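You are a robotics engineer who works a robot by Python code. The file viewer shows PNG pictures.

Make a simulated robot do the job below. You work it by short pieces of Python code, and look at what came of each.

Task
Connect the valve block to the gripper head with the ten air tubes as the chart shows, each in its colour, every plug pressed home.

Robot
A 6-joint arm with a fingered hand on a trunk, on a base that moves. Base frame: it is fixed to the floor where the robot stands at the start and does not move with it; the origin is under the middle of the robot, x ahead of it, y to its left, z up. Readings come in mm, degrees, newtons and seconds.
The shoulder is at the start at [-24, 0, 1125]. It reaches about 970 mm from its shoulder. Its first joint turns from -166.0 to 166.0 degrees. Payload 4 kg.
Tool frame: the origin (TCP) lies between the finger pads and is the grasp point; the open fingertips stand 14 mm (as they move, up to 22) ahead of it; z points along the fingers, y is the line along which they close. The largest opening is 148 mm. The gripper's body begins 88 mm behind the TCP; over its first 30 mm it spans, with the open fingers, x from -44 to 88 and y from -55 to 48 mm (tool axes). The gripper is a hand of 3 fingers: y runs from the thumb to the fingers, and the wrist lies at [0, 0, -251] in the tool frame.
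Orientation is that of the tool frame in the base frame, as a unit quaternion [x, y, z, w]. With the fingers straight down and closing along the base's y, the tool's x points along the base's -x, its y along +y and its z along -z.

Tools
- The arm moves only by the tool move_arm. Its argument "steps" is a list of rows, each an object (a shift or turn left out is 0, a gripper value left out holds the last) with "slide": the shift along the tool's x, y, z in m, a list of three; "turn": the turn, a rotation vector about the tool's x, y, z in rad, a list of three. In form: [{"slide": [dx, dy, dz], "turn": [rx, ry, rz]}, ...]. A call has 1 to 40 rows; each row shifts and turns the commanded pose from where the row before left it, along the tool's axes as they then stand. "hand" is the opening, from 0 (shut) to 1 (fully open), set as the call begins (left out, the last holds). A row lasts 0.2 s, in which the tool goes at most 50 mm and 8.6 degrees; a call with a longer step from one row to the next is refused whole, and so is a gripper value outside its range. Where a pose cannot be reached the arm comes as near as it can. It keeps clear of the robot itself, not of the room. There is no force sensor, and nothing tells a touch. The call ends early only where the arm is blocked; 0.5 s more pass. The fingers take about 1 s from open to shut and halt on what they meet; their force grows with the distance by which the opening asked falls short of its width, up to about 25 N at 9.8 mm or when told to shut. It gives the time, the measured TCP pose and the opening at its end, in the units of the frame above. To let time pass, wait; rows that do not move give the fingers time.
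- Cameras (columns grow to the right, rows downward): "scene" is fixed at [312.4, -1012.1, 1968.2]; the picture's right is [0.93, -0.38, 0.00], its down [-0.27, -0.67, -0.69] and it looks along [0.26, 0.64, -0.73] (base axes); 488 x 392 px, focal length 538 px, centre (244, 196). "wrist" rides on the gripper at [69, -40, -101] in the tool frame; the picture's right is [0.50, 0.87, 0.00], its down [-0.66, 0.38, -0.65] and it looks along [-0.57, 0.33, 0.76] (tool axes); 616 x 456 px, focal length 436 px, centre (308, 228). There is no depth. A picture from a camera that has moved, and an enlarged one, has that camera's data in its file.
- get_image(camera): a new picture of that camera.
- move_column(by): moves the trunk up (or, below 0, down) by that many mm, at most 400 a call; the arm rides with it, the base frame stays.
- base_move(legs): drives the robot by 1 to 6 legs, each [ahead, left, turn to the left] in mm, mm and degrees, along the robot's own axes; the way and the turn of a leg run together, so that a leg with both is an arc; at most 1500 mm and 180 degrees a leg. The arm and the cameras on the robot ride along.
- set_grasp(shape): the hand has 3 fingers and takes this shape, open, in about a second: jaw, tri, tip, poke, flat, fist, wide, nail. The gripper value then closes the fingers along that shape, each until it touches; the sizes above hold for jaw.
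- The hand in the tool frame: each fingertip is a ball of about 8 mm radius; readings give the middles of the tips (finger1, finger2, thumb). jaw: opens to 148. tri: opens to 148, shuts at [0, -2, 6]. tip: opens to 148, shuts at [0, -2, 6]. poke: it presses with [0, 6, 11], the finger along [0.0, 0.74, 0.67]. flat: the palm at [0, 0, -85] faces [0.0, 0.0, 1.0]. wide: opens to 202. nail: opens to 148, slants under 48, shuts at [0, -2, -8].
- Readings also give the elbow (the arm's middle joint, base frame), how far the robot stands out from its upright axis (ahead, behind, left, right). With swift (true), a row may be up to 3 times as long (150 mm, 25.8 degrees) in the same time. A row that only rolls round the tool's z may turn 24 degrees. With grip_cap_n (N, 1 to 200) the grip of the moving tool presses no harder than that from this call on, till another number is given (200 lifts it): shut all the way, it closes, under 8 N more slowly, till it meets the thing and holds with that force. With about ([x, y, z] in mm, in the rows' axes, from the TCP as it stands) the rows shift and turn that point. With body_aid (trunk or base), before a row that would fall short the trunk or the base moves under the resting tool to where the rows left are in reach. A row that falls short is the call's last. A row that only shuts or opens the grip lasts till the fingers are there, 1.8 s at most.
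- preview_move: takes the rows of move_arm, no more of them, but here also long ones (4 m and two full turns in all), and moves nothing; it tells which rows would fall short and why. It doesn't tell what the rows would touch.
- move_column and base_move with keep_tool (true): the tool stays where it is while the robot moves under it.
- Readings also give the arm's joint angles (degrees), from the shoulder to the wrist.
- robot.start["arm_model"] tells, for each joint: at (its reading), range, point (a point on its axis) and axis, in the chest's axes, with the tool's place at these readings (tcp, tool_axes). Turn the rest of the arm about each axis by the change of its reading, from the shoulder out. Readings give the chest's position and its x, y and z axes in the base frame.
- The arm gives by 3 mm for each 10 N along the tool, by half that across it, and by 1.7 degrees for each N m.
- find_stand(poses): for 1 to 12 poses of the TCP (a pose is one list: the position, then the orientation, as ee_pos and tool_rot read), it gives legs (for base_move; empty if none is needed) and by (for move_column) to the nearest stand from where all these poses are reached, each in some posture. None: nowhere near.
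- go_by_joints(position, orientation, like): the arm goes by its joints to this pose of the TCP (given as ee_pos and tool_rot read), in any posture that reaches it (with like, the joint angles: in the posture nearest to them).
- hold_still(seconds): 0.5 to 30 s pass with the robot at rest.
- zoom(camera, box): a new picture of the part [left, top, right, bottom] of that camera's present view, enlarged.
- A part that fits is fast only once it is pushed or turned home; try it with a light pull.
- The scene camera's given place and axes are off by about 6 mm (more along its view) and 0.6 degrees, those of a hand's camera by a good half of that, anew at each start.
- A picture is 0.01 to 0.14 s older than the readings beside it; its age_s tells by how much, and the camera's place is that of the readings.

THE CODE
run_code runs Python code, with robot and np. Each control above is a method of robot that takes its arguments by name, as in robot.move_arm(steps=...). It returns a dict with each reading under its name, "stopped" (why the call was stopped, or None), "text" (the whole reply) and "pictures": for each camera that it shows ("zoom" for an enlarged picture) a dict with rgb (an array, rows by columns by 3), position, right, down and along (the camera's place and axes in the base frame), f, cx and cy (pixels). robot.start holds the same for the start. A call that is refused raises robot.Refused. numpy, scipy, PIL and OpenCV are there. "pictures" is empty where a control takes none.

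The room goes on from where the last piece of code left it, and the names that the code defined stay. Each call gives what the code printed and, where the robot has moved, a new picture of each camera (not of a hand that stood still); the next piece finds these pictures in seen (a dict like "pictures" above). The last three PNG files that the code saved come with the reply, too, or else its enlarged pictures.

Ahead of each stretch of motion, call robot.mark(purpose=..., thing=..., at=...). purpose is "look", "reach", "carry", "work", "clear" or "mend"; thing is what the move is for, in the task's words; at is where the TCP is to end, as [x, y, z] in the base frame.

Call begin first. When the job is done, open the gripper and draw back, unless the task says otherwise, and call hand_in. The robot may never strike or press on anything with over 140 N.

Request:
begin()

```text
The code runs in /workdir/runs/start0.
time: 0.0
ee_pos: [308.4, -156.1, 1224.1]
tool_rot: [0.001, 1.0, 0.0, 0.0]
grip_width: 147.9
shape: jaw
fingertips: [[71.2, 41.1, 6.4], [-71.0, 40.9, 6.2], [0.1, -80.9, 5.7]]
joint angles: [28.8, -9.4, 0.0, 103.2, 3.7, 79.5, -119.3]
elbow: [4.8, 12.0, 1498.5]
trunk travel left (down, up): [-275.0, 42.0]
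robot x, y, heading: [-2.8, -2.9, -0.2]
stands out: [391.0, 278.0, 349.0, 260.0]
chest position: [-53.9, -0.7, 1129.3]
chest axes: [[0.9912, 0.0, -0.1322], [0.0, 1.0, 0.0], [0.1322, 0.0, 0.9912]]
at 0 s; pictures: scene, wrist
```

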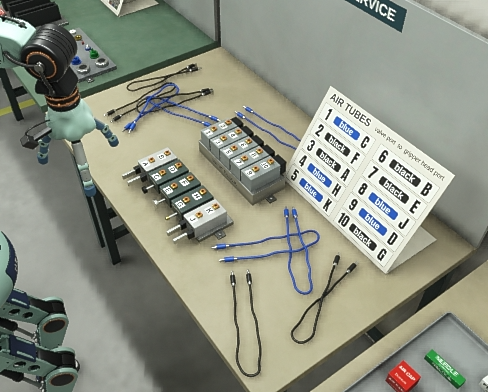

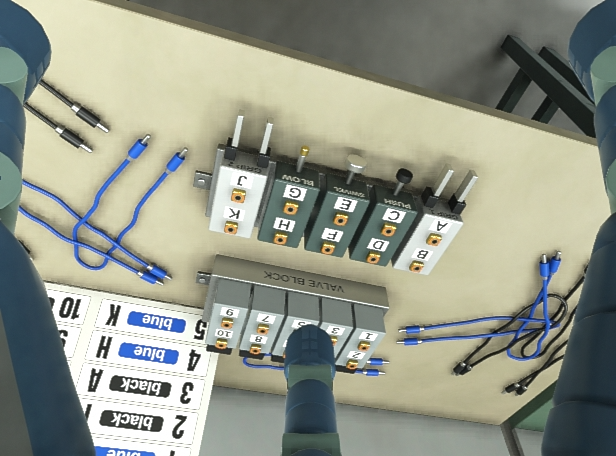

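```python
print(robot.start.keys())
for k,v in robot.start.items():
    if k not in('pictures',): print(k, v)
for c,p in robot.start['pictures'].items():
    print(c,{k:v for k,v in p.items() if k!='rgb'})
from PIL import Image
def save(p,name,s=1):
    im=Image.fromarray(p['rgb'] if isinstance(p,dict) else p)
    if s!=1: im=im.resize((int(im.width*s),int(im.height*s)),Image.LANCZOS)
    im.save(name)
z=robot.zoom(camera='scene',box=[280,80,460,280]); save(z['pictures']['zoom'],'a.png'); print({k:v for k,v in z['pictures']['zoom'].items() if k!='rgb'}, z['pictures']['zoom']['rgb'].shape)
z=robot.zoom(camera='scene',box=[110,100,310,260]); save(z['pictures']['zoom'],'b.png')
z=robot.zoom(camera='scene',box=[90,50,290,170]); save(z['pictures']['zoom'],'c.png')
```

```text
dict_keys(['stopped', 'text', 'time', 'ee_pos', 'tool_rot', 'grip_width', 'shape', 'fingertips', 'joint angles', 'elbow', 'trunk travel left (down, up)', 'robot x, y, heading', 'stands out', 'chest position', 'chest axes', 'pictures', 'arm_model'])
stopped None
text time: 0.0
ee_pos: [308.4, -156.1, 1224.1]
tool_rot: [0.001, 1.0, 0.0, 0.0]
grip_width: 147.9
shape: jaw
fingertips: [[71.2, 41.1, 6.4], [-71.0, 40.9, 6.2], [0.1, -80.9, 5.7]]
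joint angles: [28.8, -9.4, 0.0, 103.2, 3.7, 79.5, -119.3]
elbow: [4.8, 12.0, 1498.5]
trunk travel left (down, up): [-275.0, 42.0]
robot x, y, heading: [-2.8, -2.9, -0.2]
stands out: [391.0, 278.0, 349.0, 260.0]
chest position: [-53.9, -0.7, 1129.3]
chest axes: [[0.9912, 0.0, -0.1322], [0.0, 1.0, 0.0], [0.1322, 0.0, 0.9912]]
time 0.0
ee_pos [308.4, -156.1, 1224.1]
tool_rot [0.001, 1.0, 0.0, 0.0]
grip_width 147.9
shape jaw
fingertips [[71.2, 41.1, 6.4], [-71.0, 40.9, 6.2], [0.1, -80.9, 5.7]]
joint angles [28.8, -9.4, 0.0, 103.2, 3.7, 79.5, -119.3]
elbow [4.8, 12.0, 1498.5]
trunk travel left (down, up) [-275.0, 42.0]
robot x, y, heading [-2.8, -2.9, -0.2]
stands out [391.0, 278.0, 349.0, 260.0]
chest position [-53.9, -0.7, 1129.3]
chest axes [[0.9912, 0.0, -0.1322], [0.0, 1.0, 0.0], [0.1322, 0.0, 0.9912]]
arm_model {'at': [28.82, -9.41, 0.0, 103.25, 3.72, 79.5, -119.29], 'range': [[-164.0, 164.0], [-84.0, 118.0], [0.0, 0.0], [2.0, 147.0], [-164.0, 164.0], [-115.0, 115.0], [-172.0, 172.0]], 'point': [[30.0, 0.0, -167.5], [30.0, 0.0, 0.0], [13.9, 8.9, 110.8], [9.2, 11.4, 375.6], [108.2, -43.0, 406.1], [313.6, -156.0, 390.4], [322.9, -156.0, 321.0]], 'axis': [[0.0, 0.0, -1.0], [0.482, 0.8762, 0.0], [0.0, 0.0, 0.0], [0.482, 0.8762, 0.0], [0.8742, -0.4809, -0.067], [0.4848, 0.8722, 0.0647], [0.1324, -0.0001, -0.9912]], 'slides': [False, False, False, False, False, False, False], 'tcp': [346.8, -156.0, 141.9], 'tool_axes': [[-0.9912, -0.0001, -0.1324], [-0.0001, 1.0, -0.0001], [0.1324, -0.0001, -0.9912]]}
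scene {'position': array([  312.4, -1012.1,  1968.2]), 'right': array([ 0.9257, -0.3783,  0.    ]), 'down': array([-0.2749, -0.6726, -0.687 ]), 'along': array([ 0.2599,  0.636 , -0.7266]), 'f': 538.5, 'cx': 244.0, 'cy': 196.0, 'age_s': 0.099}
wrist {'position': array([ 239. , -196.6, 1324.2]), 'right': array([-5.006e-01,  8.657e-01, -3.000e-04]), 'down': array([0.6551, 0.379 , 0.6536]), 'along': array([ 0.566 ,  0.327 , -0.7569]), 'f': 435.7, 'cx': 308.0, 'cy': 228.0, 'age_s': 0.102}
{'position': array([  312.4, -1012.1,  1968.2]), 'right': array([ 0.9257, -0.3783,  0.    ]), 'down': array([-0.2749, -0.6726, -0.687 ]), 'along': array([ 0.2599,  0.636 , -0.7266]), 'f': 1055.5, 'cx': 9.8, 'cy': 227.4, 'age_s': 0.099} (392, 488, 3)
at 0 s; pictures: a.png, b.png, c.png
```

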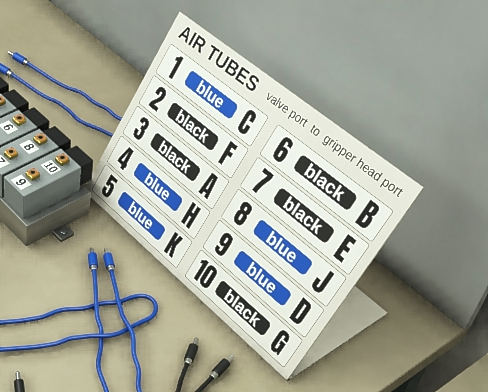

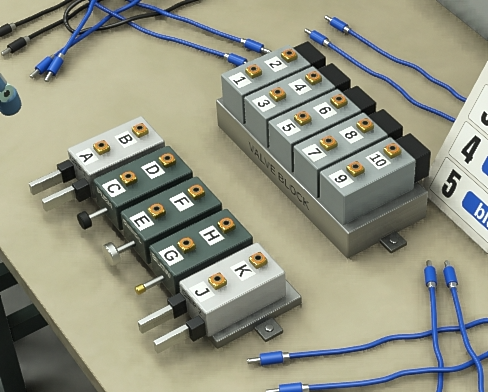

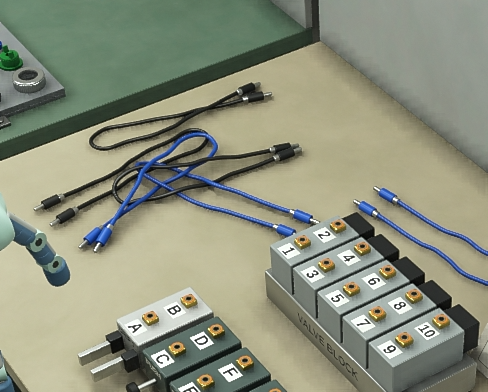

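```python
Z={}
def zoom(cam,box,name=None,s=2):
    z=robot.zoom(camera=cam,box=box)['pictures']['zoom']
    if name: save(z,name,s); Z[name]=z
    return z
zoom('wrist',[100,110,220,200],'a.png')
zoom('wrist',[200,130,360,270],'b.png')
zoom('wrist',[330,150,490,290],'c.png')
```

```text
at 0 s; pictures: a.png, b.png, c.png
```

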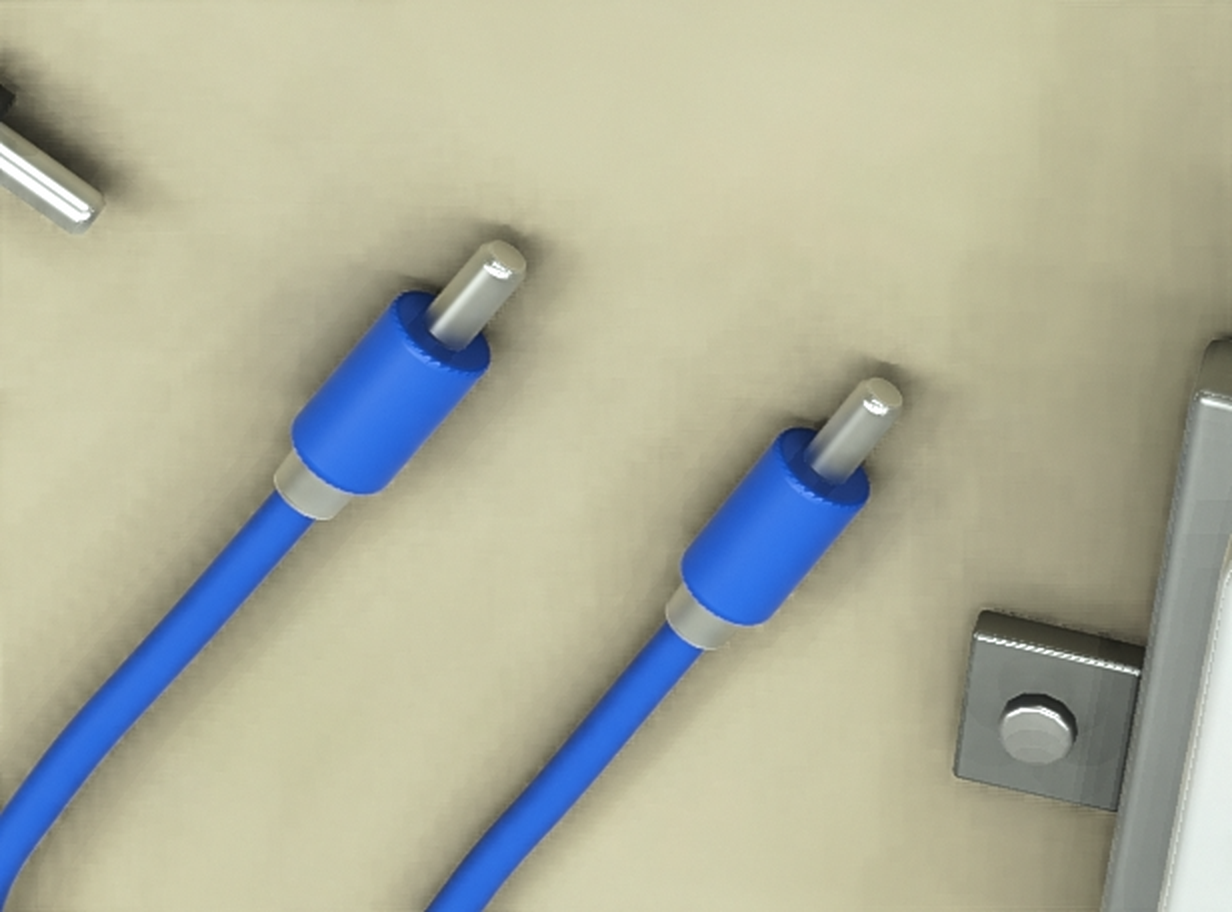

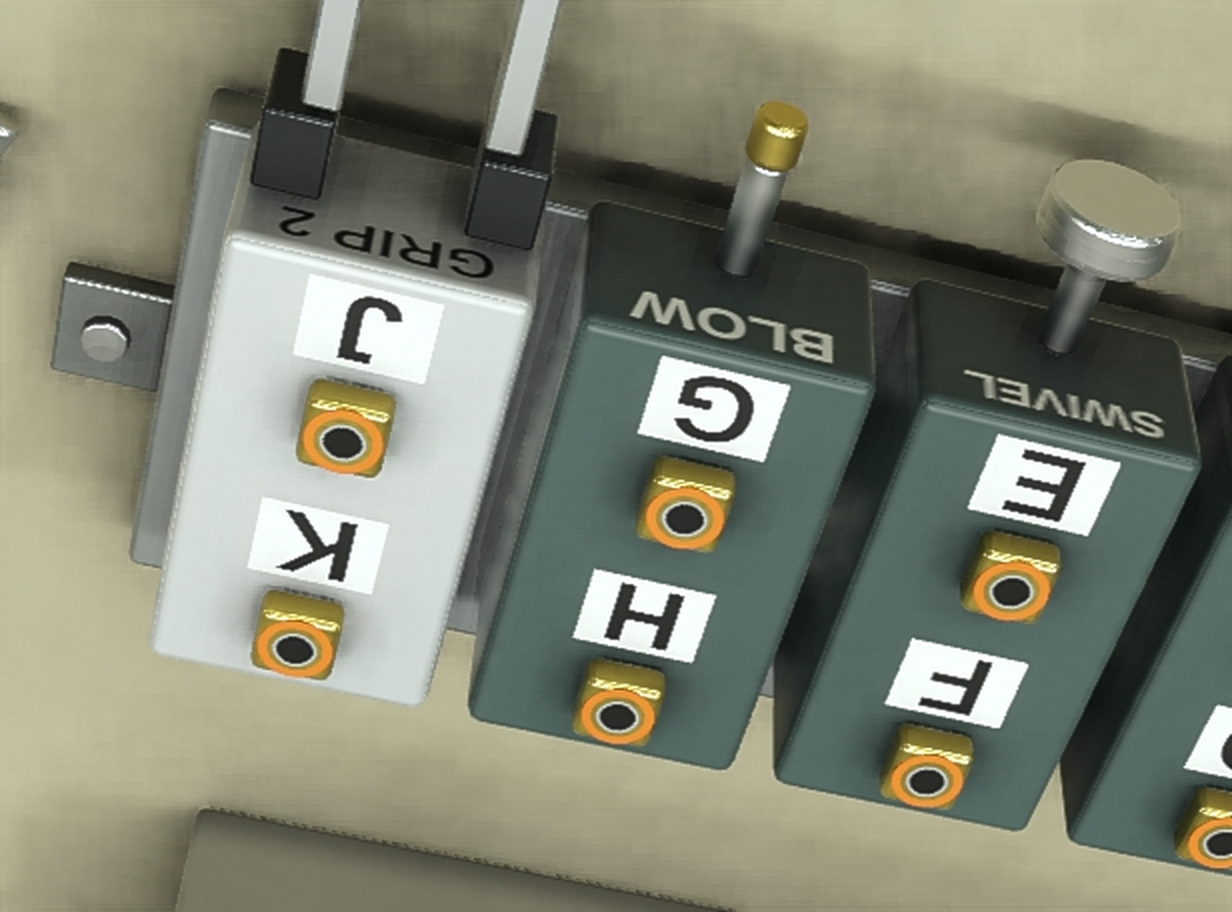

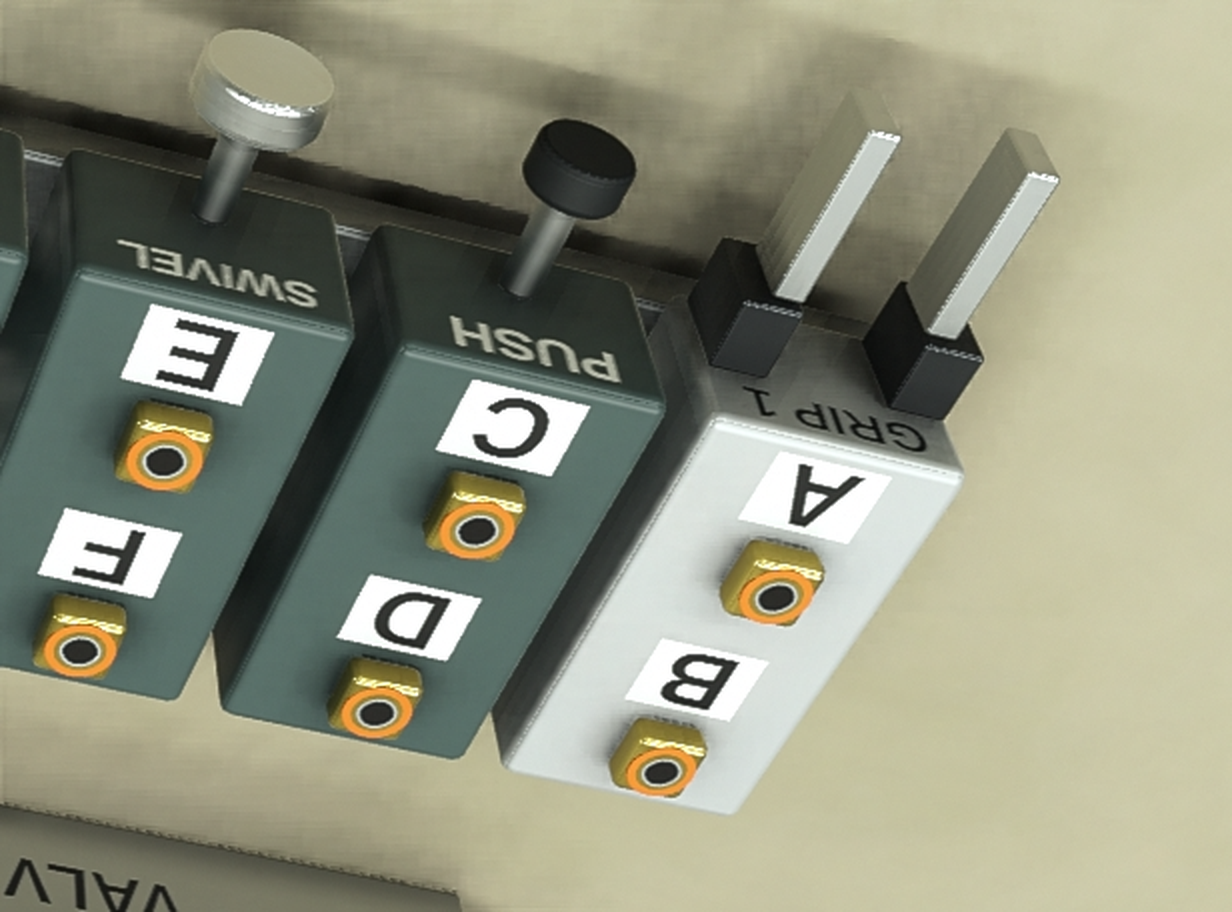

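```python
zoom('wrist',[180,250,420,400],'a.png')
zoom('wrist',[380,230,616,420],'b.png')
zoom('wrist',[0,60,220,310],'c.png')
```

```text
at 0 s; pictures: a.png, b.png, c.png
```

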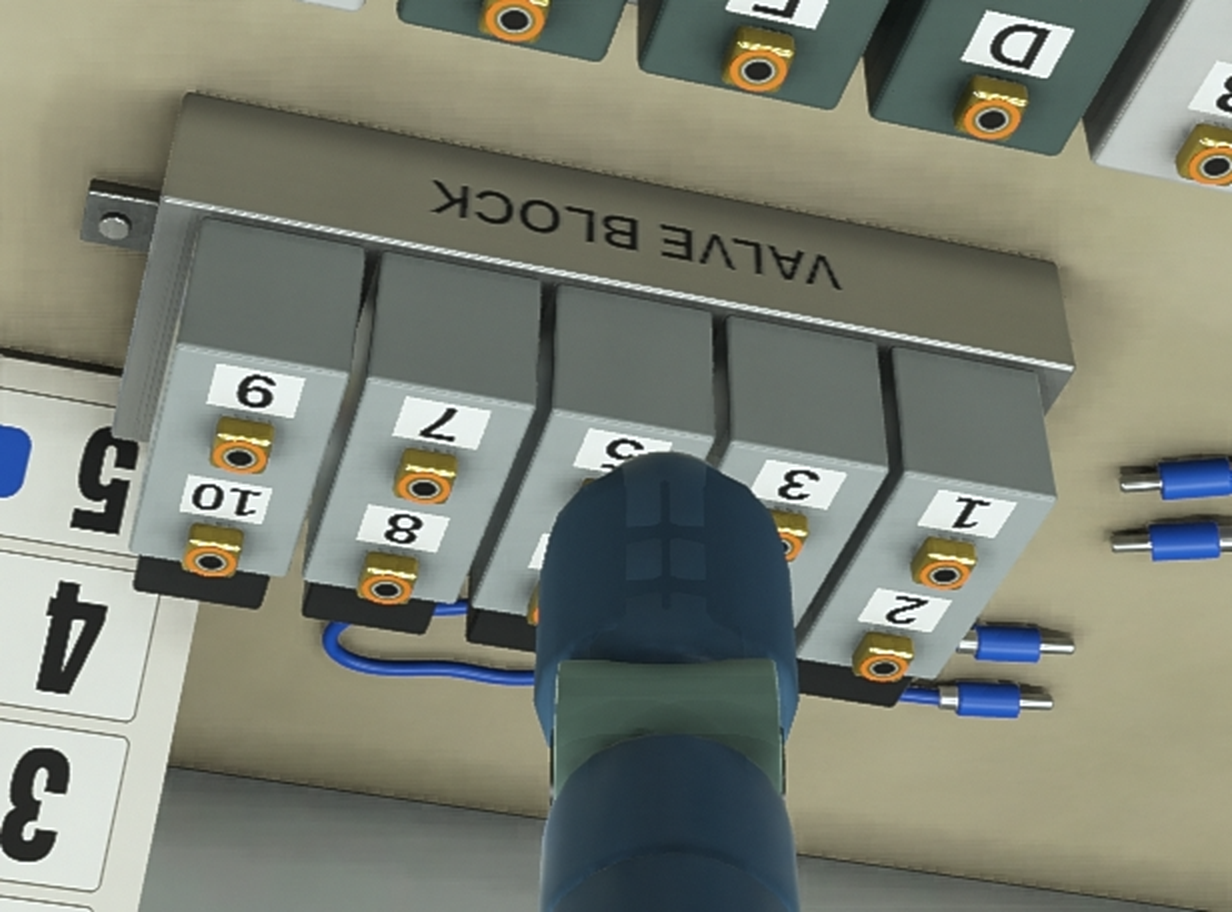

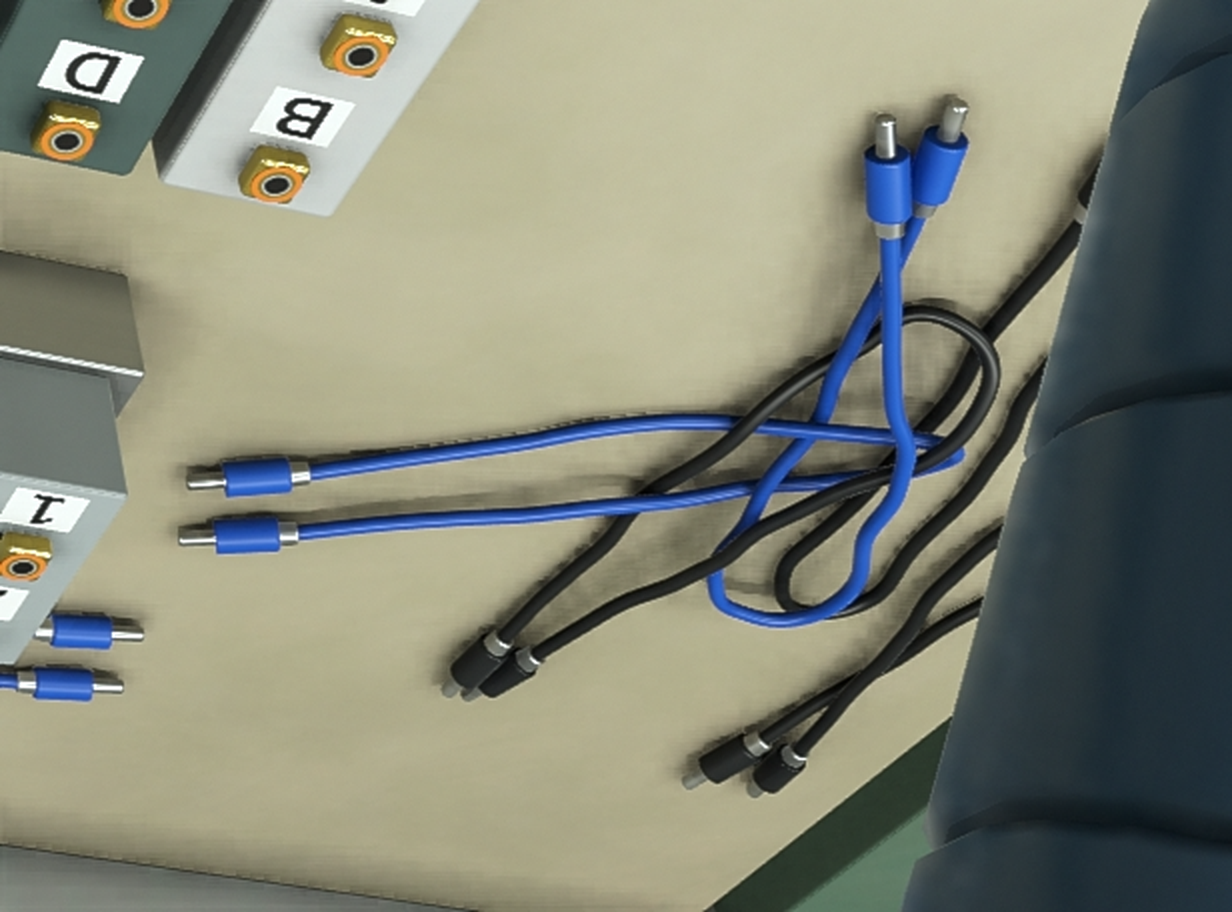

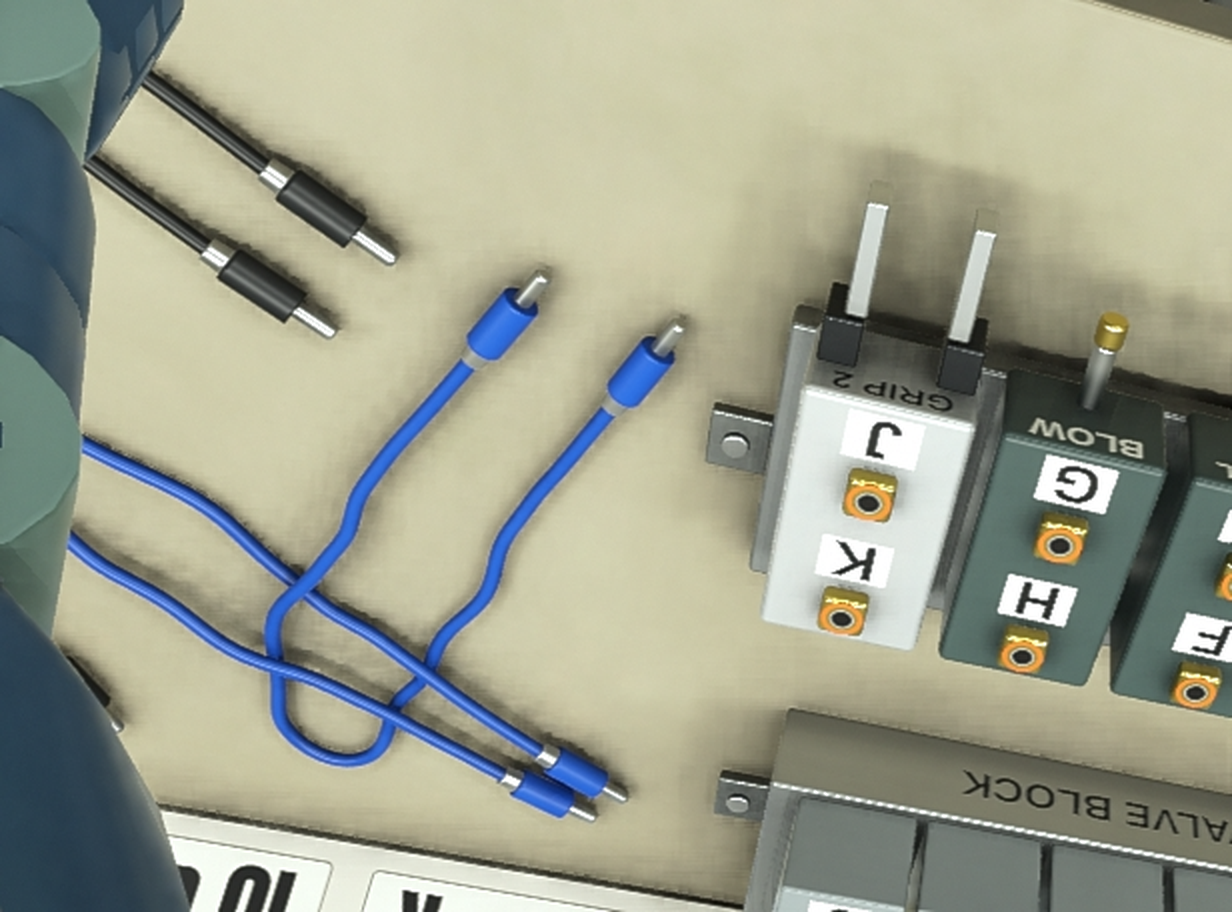

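```python
zoom('scene',[195,195,375,385],'a.png')
zoom('scene',[95,55,225,150],'b.png')
zoom('scene',[190,80,320,190],'c.png')
```

```text
at 0 s; pictures: a.png, b.png, c.png
```

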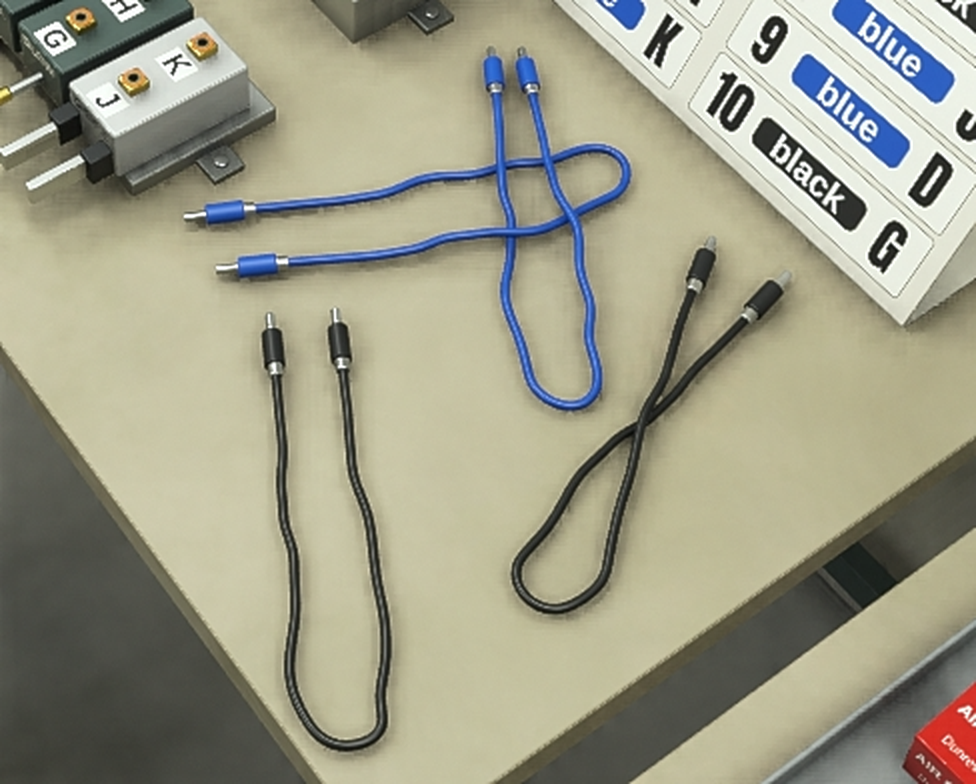

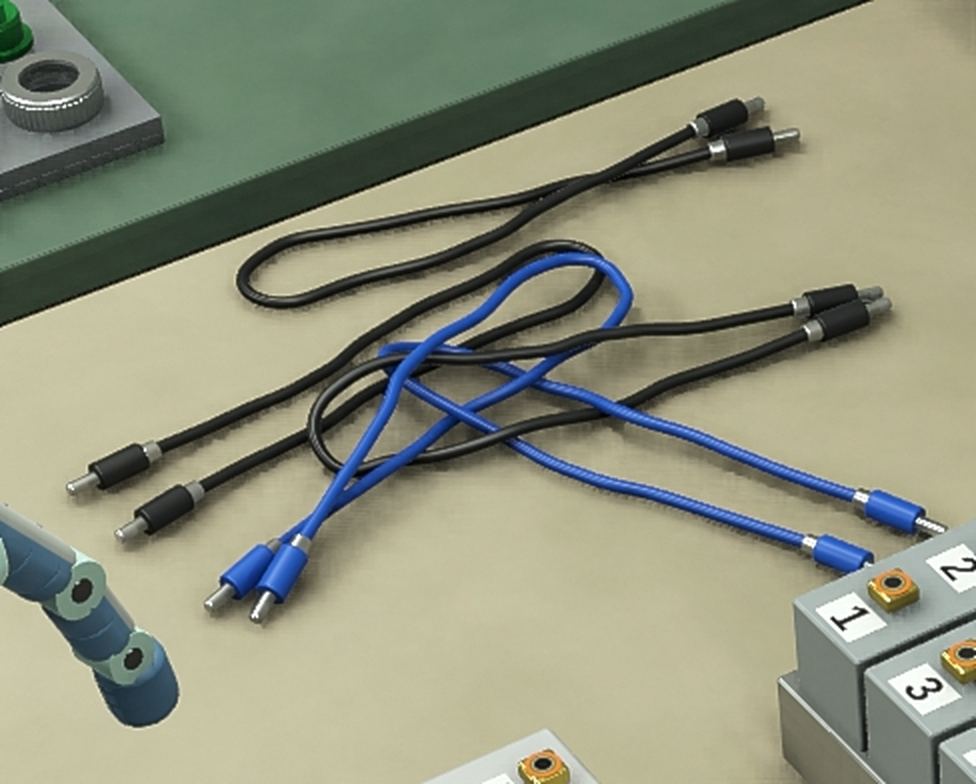

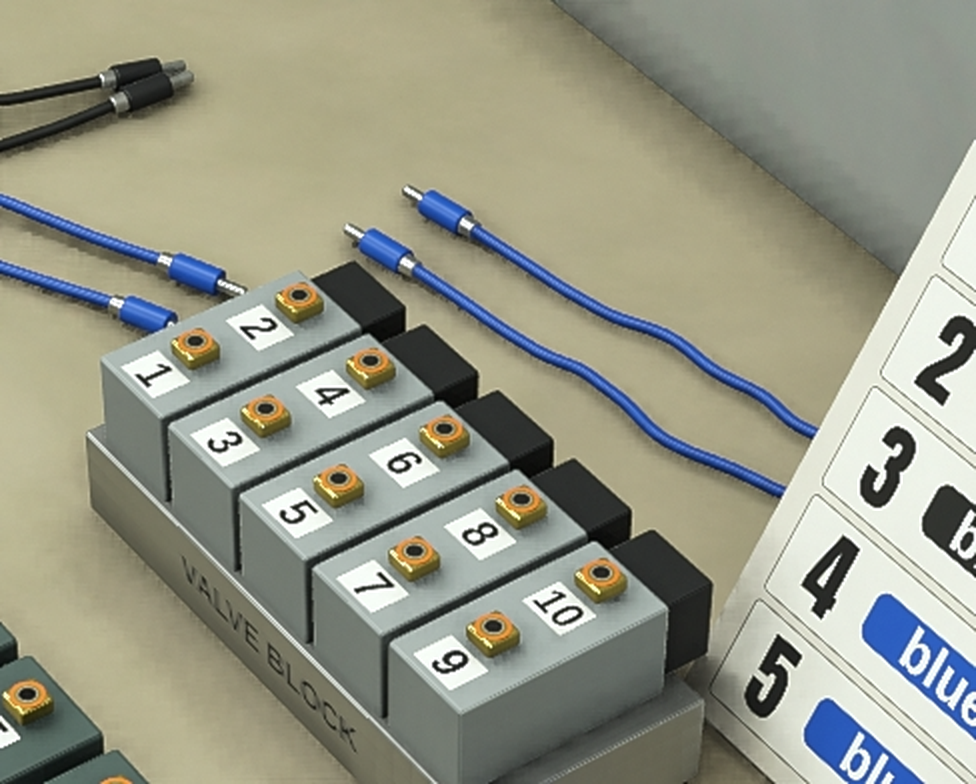

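```python
lib = r'''
import numpy as np, cv2, pickle
from PIL import Image, ImageDraw
from scipy.spatial.transform import Rotation as Rot
from scipy.optimize import least_squares
from scipy import ndimage as ndi
np.set_printoptions(precision=2,suppress=True,linewidth=150)
def unit(v):
    v=np.array(v,float); return v/np.linalg.norm(v)
def camR(p): return np.array([p['right'],p['down'],p['along']],float).T
def ray(p,u,v):
    return unit(camR(p)@np.array([(u-p['cx'])/p['f'],(v-p['cy'])/p['f'],1.]))
def proj(p,X):
    X=np.array(X,float); c=(X-p['position'])@camR(p)
    return np.stack([p['cx']+p['f']*c[...,0]/c[...,2],p['cy']+p['f']*c[...,1]/c[...,2]],-1)
def onz(p,u,v,z):
    d=ray(p,u,v); o=np.array(p['position']); return o+d*(z-o[2])/d[2]
def tri(obs):
    A=np.zeros((3,3));b=np.zeros(3)
    for p,u,v in obs:
        d=ray(p,u,v);M=np.eye(3)-np.outer(d,d);A+=M;b+=M@p['position']
    X=np.linalg.solve(A,b)
    return X,[np.linalg.norm(np.cross(ray(p,u,v),X-p['position'])) for p,u,v in obs]
'''
open('lib.py','w').write(lib); exec(lib)
def find_ports(p,dbg=None):
    im=p['rgb'].astype(float); R,G,B=im[...,0],im[...,1],im[...,2]
    org=(R>150)&(R-G>45)&(R-B>90)&(G>70)
    org=ndi.binary_closing(org,iterations=1)
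    fill=ndi.binary_fill_holes(org); hole=fill&~org
    lab,n=ndi.label(hole); out=[]
    for i in range(1,n+1):
        m=lab==i
        if m.sum()<15: continue
        g=im.mean(2); dark=m&(g<75)
        if dark.sum()<6: continue
        l2,n2=ndi.label(dark); k=np.argmax(np.bincount(l2.ravel())[1:])+1; dark=ndi.binary_fill_holes(l2==k)
        ys,xs=np.nonzero(dark); y2,x2=np.nonzero(m)
        out.append((xs.mean()+.5,ys.mean()+.5,dark.sum(),x2.mean()+.5,y2.mean()+.5,m.sum()))
    return out
W0=[zoom('wrist',b) for b in ([210,170,320,260],[300,185,410,275],[370,200,480,290],[195,290,305,380],[300,305,410,395])]
S0=[zoom('scene',b) for b in ([135,140,215,205],[160,170,240,235],[200,110,280,175])]
for p in W0+S0:
    print(p['f'],p['cx'],p['cy'])
    for o in find_ports(p): print('  ',np.array(o), onz(p,o[0],o[1],900))
```

```text
2207.3 525.9 293.9
   [ 171.5   142.    538.    171.54  141.4  1286.  ] [ 557.11 -110.94  900.  ]
   [ 437.5   201.28  501.    437.51  200.73 1197.  ] [541.1  -47.09 900.  ]
   [ 134.05  303.02  442.    134.13  302.55 1060.  ] [608.88 -98.23 900.  ]
   [385.27 355.44 416.   385.31 354.97 989.  ] [592.85 -34.42 900.  ]
2207.3 69.9 217.9
   [ 235.73  181.87  459.    235.57  181.38 1109.  ] [525.1   16.64 900.  ]
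   [ 478.64  235.96  431.    478.64  235.56 1027.  ] [509.15  80.18 900.  ]
   [169.97 329.49 387.   169.93 329.16 912.  ] [576.79  29.26 900.  ]
   [400.69 377.82 362.   400.6  377.17 857.  ] [560.88  92.86 900.  ]
2207.3 -284.8 141.9
   [ 124.08  159.98  423.    124.    159.54 1021.  ] [509.14  80.22 900.  ]
   [356.74 211.86 390.   356.67 211.47 958.  ] [493.23 143.68 900.  ]
   [ 46.02 301.71 353.    45.82 301.17 849.  ] [560.85  92.84 900.  ]
   [267.48 347.84 329.   267.36 347.37 802.  ] [544.88 156.27 900.  ]
2207.3 601.9 -314.1
   [190.02 179.74 272.   190.03 179.03 651.  ] [798.92 -22.75 900.  ]
   [372.11 209.99 263.   372.2  209.45 618.  ] [784.45  33.85 900.  ]
   [161.35 282.6  227.   161.53 281.96 555.  ] [855.4   -8.92 900.  ]
   [334.85 309.92 219.   334.88 309.41 527.  ] [840.92  47.66 900.  ]
2207.3 69.9 -390.1
   [354.   219.67 217.   354.08 219.17 536.  ] [741.33 203.12 900.  ]
   [293.96 311.29 188.   293.97 310.86 458.  ] [797.67 216.84 900.  ]
3247.6 660.1 337.7
   [197.44  72.55  98.   197.42  72.89 235.  ] [552.11 174.46 900.  ]
   [102.17 115.2  100.   102.3  115.29 249.  ] [500.57 162.27 900.  ]
   [265.23 147.2  105.   265.45 147.46 253.  ] [566.84 110.8  900.  ]
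   [168.8  191.87 110.   168.86 192.04 270.  ] [515.37  98.6  900.  ]
   [336.38 225.66 112.   336.47 225.84 277.  ] [581.56  47.   900.  ]
   [238.8  272.18 118.   238.84 272.58 289.  ] [530.25  34.98 900.  ]
   [411.11 307.68 119.   411.04 307.89 293.  ] [596.37 -16.61 900.  ]
   [311.98 356.59 129.   312.21 356.82 310.  ] [544.98 -28.64 900.  ]
3247.6 509.4 156.8
   [ 18.35  10.97 113.    18.31  11.23 274.  ] [515.48  98.56 900.  ]
   [185.83  44.75 112.   185.89  44.87 274.  ] [581.62  46.98 900.  ]
   [ 88.06  91.24 112.    88.15  91.7  285.  ] [530.24  35.01 900.  ]
   [260.4  126.67 122.   260.45 126.96 296.  ] [596.39 -16.55 900.  ]
   [161.38 175.62 130.   161.45 175.96 315.  ] [545.04 -28.62 900.  ]
   [338.67 212.8  131.   338.86 213.13 317.  ] [611.1 -80.1 900. ]
   [238.42 264.45 139.   238.28 264.78 338.  ] [559.79 -92.29 900.  ]
3247.6 268.1 518.6
   [174.5   68.74  84.   174.5   68.85 211.  ] [771.36 239.88 900.  ]
   [ 86.66 107.84  83.    86.71 107.91 220.  ] [718.09 227.26 900.  ]
   [234.9  124.07  88.   234.93 124.47 216.  ] [783.82 186.38 900.  ]
   [146.1  164.64  96.   146.18 164.89 231.  ] [730.5  173.78 900.  ]
   [297.45 181.66  96.   297.46 181.96 237.  ] [796.17 132.78 900.  ]
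   [207.86 223.67 101.   207.82 224.06 243.  ] [742.91 120.25 900.  ]
   [362.38 241.53 103.   362.48 241.84 248.  ] [808.49  79.15 900.  ]
   [272.09 285.3  102.   272.02 285.48 261.  ] [755.27  66.52 900.  ]
   [429.81 303.51 106.   429.84 303.88 264.  ] [820.86  25.69 900.  ]
   [338.72 348.95 112.   338.64 349.37 277.  ] [767.68  13.1  900.  ]
at 0 s; pictures: 019_zoom.png, 020_zoom.png, 021_zoom.png
```

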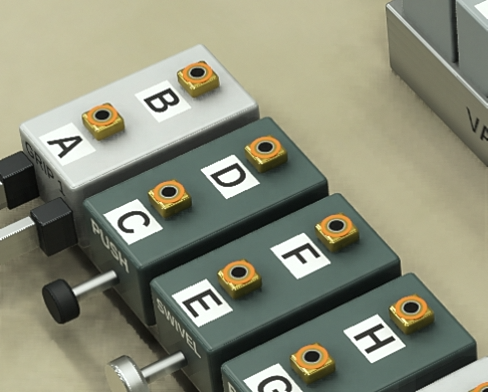

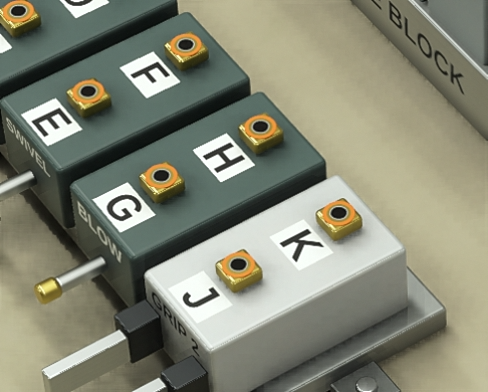

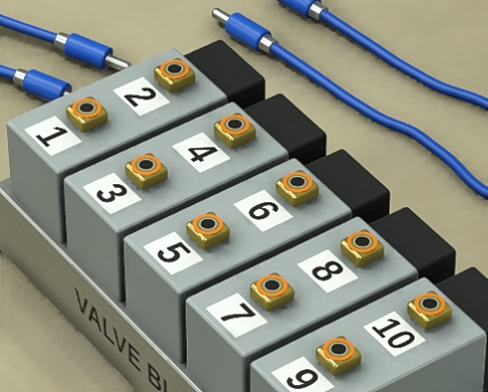

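```python
def nrm(p,u,v): return ((u-p['cx'])/p['f'],(v-p['cy'])/p['f'])
Wn=[['J','G','K','H'],['E','C','F','D'],['C','A','D','B'],['9','7','10','8'],['1','2']]
Sn=[['B','A','D','C','F','E','H','G'],['C','F','E','H','G','K','J'],['2','1','4','3','6','5','8','7','10','9']]
OW={};OS={}
for p,ns in zip(W0,Wn):
    for n,o in zip(ns,find_ports(p)): OW[n]=(p,o[0],o[1])
for p,ns in zip(S0,Sn):
    for n,o in zip(ns,find_ports(p)): OS[n]=(p,o[0],o[1])
for n in OW:
    X,e=tri([OW[n],OS[n]]); print(n,X,np.array(e))
# plug tips
w=robot.start['pictures']['wrist']; s=robot.start['pictures']['scene']
zw=zoom('wrist',[0,60,220,310]); zs=zoom('scene',[195,195,375,385])
pairs=[((543,274),(217,270)),((680,320),(185,217)),((394,261),(268,313)),((333,333),(335,309)),((626,797),(491,47)),((594,817),(520,48)),((734,445),(222,159))]
for a,b in pairs:
    X,e=tri([(zw,a[0]/2,a[1]/2),(zs,b[0]/2,b[1]/2)]); print(X,np.array(e))
```

```text
J [ 552.11 -110.45  914.62] [5.54 5.54]
G [537.75 -47.41 913.38] [5.98 5.98]
K [603.28 -97.66 913.41] [5.45 5.45]
H [589.14 -34.35 911.91] [5.82 5.82]
E [523.59  16.35 911.46] [6.36 6.36]
C [509.78  81.29 908.54] [6.66 6.66]
F [575.2   29.69 909.81] [6.13 6.13]
D [561.39  94.67 907.28] [6.42 6.42]
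A [496.08 147.74 904.75] [6.86 6.86]
B [548.04 161.3  903.5 ] [6.6 6.6]
9 [744.85 -37.19 945.85] [4.91 4.91]
7 [733.63  14.73 944.53] [5.09 5.09]
10 [796.06 -24.62 945.38] [4.75 4.75]
8 [784.9   27.33 944.14] [4.93 4.93]
1 [700.63 173.36 939.35] [5.46 5.46]
2 [751.97 185.72 939.35] [5.27 5.27]
[ 560.85 -230.82  859.33] [5.34 5.34]
[ 555.88 -185.49  859.24] [6.32 6.32]
[ 578.01 -274.05  862.  ] [4.8 4.8]
[ 617.17 -285.59  860.  ] [4.92 4.92]
[ 799.65 -123.51  852.72] [6.05 6.05]
[ 817.36 -132.07  853.82] [5.52 5.52]
[ 594.04 -151.26  860.06] [6.25 6.25]
at 0 s; pictures: 022_zoom.png, 023_zoom.png
```

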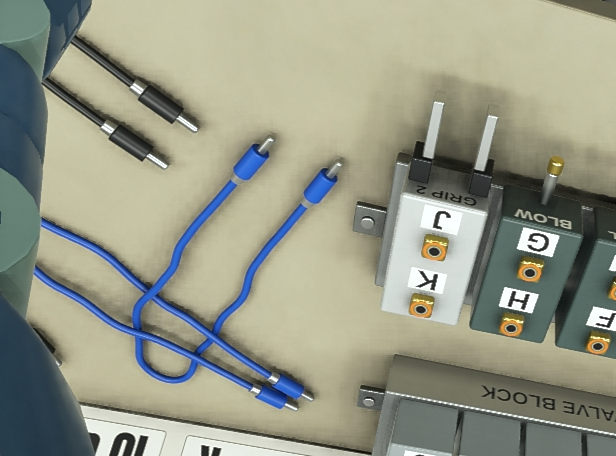

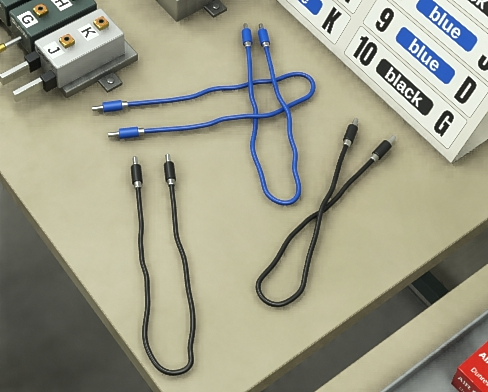

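```python
import time
zoom('scene',[0,70,135,180],'a.png')
zoom('scene',[0,150,300,392],'b.png')
zoom('wrist',[0,0,616,456],'c.png')
for uv in [(22,112),(218,47),(255,392),(478,243),(333,371),(105,200)]:
    print(uv,onz(s,*uv,850))
```

```text
(22, 112) [170.07 606.93 850.  ]
(218, 47) [919.46 739.41 850.  ]
(255, 392) [ 517.06 -573.06  850.  ]
(478, 243) [1219.63 -425.1   850.  ]
(333, 371) [ 693.3 -594.3  850. ]
(105, 200) [341.3  101.44 850.  ]
at 0 s; pictures: a.png, b.png, c.png
```

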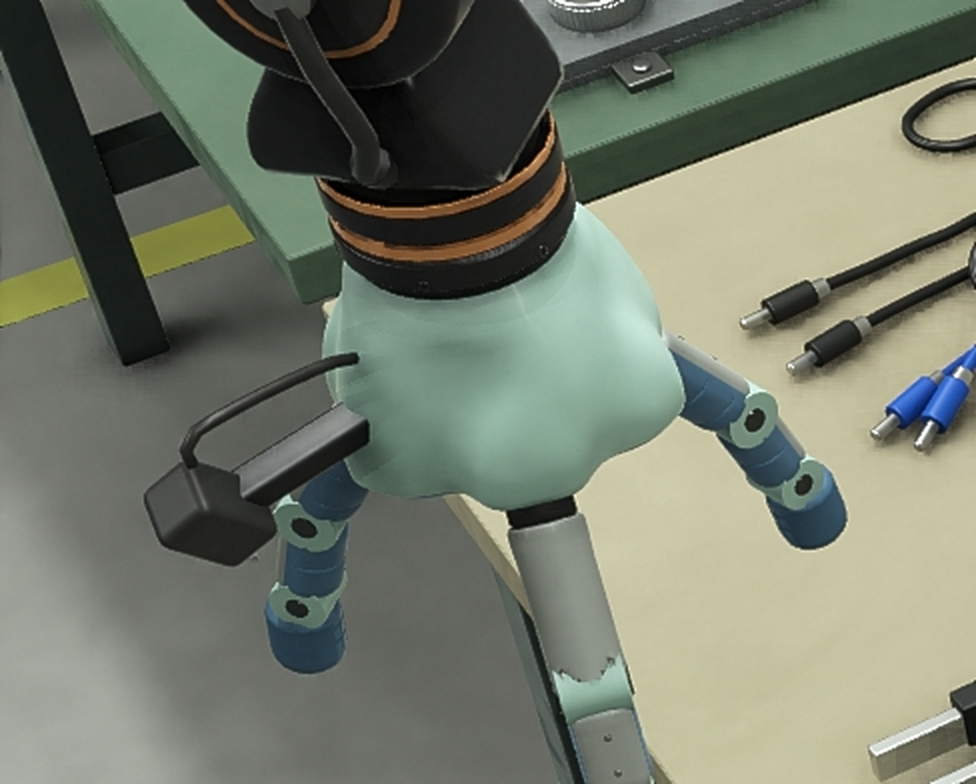

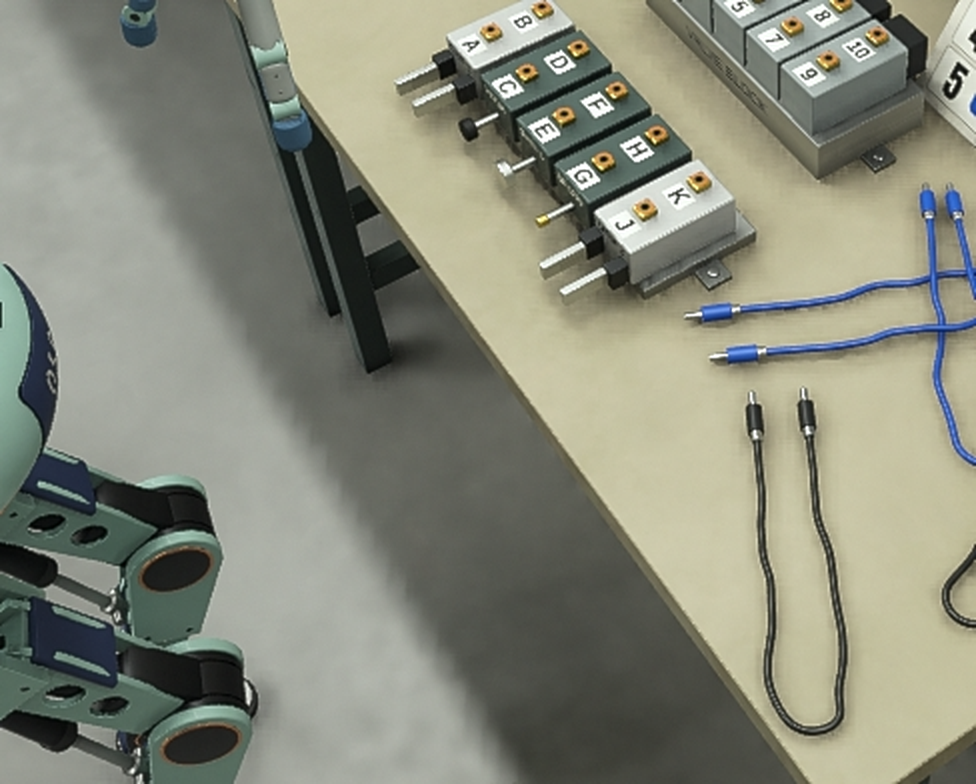

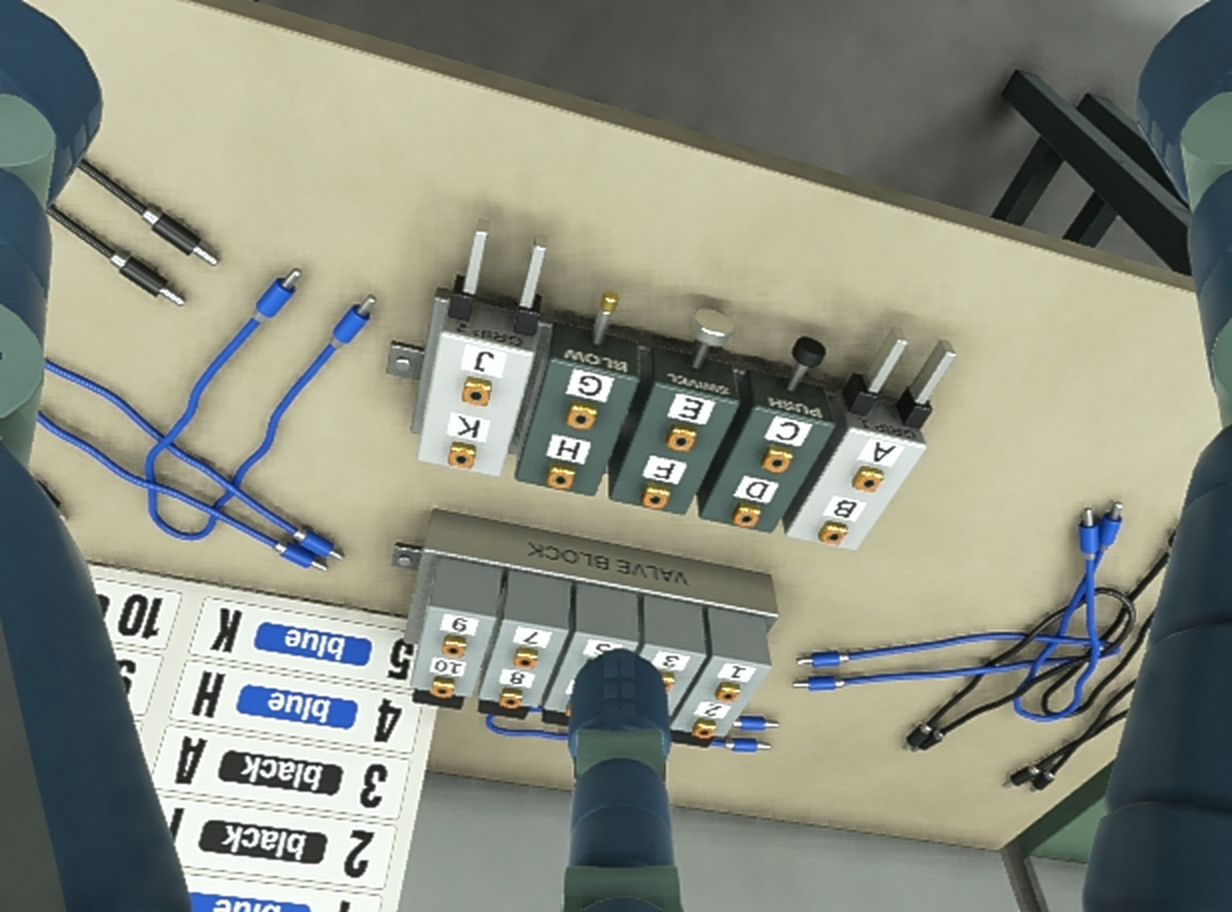

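```python
zoom('scene',[25,125,70,170],'a.png')
zoom('scene',[85,105,130,150],'b.png')
zoom('wrist',[250,310,370,456],'c.png')
R0=Rot.from_quat(robot.start['tool_rot']).as_matrix(); P0=np.array(robot.start['ee_pos'])
for t in robot.start['fingertips']:
    X=P0+R0@t; print(X, proj(Z['a.png'],X)*2, proj(Z['b.png'],X)*2, proj(Z['c.png'],X)*2, (X-w['position'])@camR(w),(X-s['position'])@camR(s))
print([Z[k]['f']*2 for k in ('a.png','b.png','c.png')])
```

```text
[ 237.28 -114.86 1217.7 ] [411.98 661.62] [-633.22 1010.02] [ 2436.92 -1529.28] [ 71.66 -39.75 106.37] [-408.96  -67.24 1096.44]
[ 379.48 -115.34 1217.9 ] [1616.32  358.01] [571.12 706.41] [604.35 266.08] [  0.05  53.35 186.54] [-277.15 -106.14 1132.94]
[ 308.14 -237.   1218.4 ] [1221.99 1191.31] [ 176.79 1539.71] [-1182.04 -1517.82] [-69.55 -39.17 106.  ] [-297.17   -5.05 1036.66]
[9382.0, 9382.0, 2721.4]
at 0 s; pictures: a.png, b.png, c.png
```

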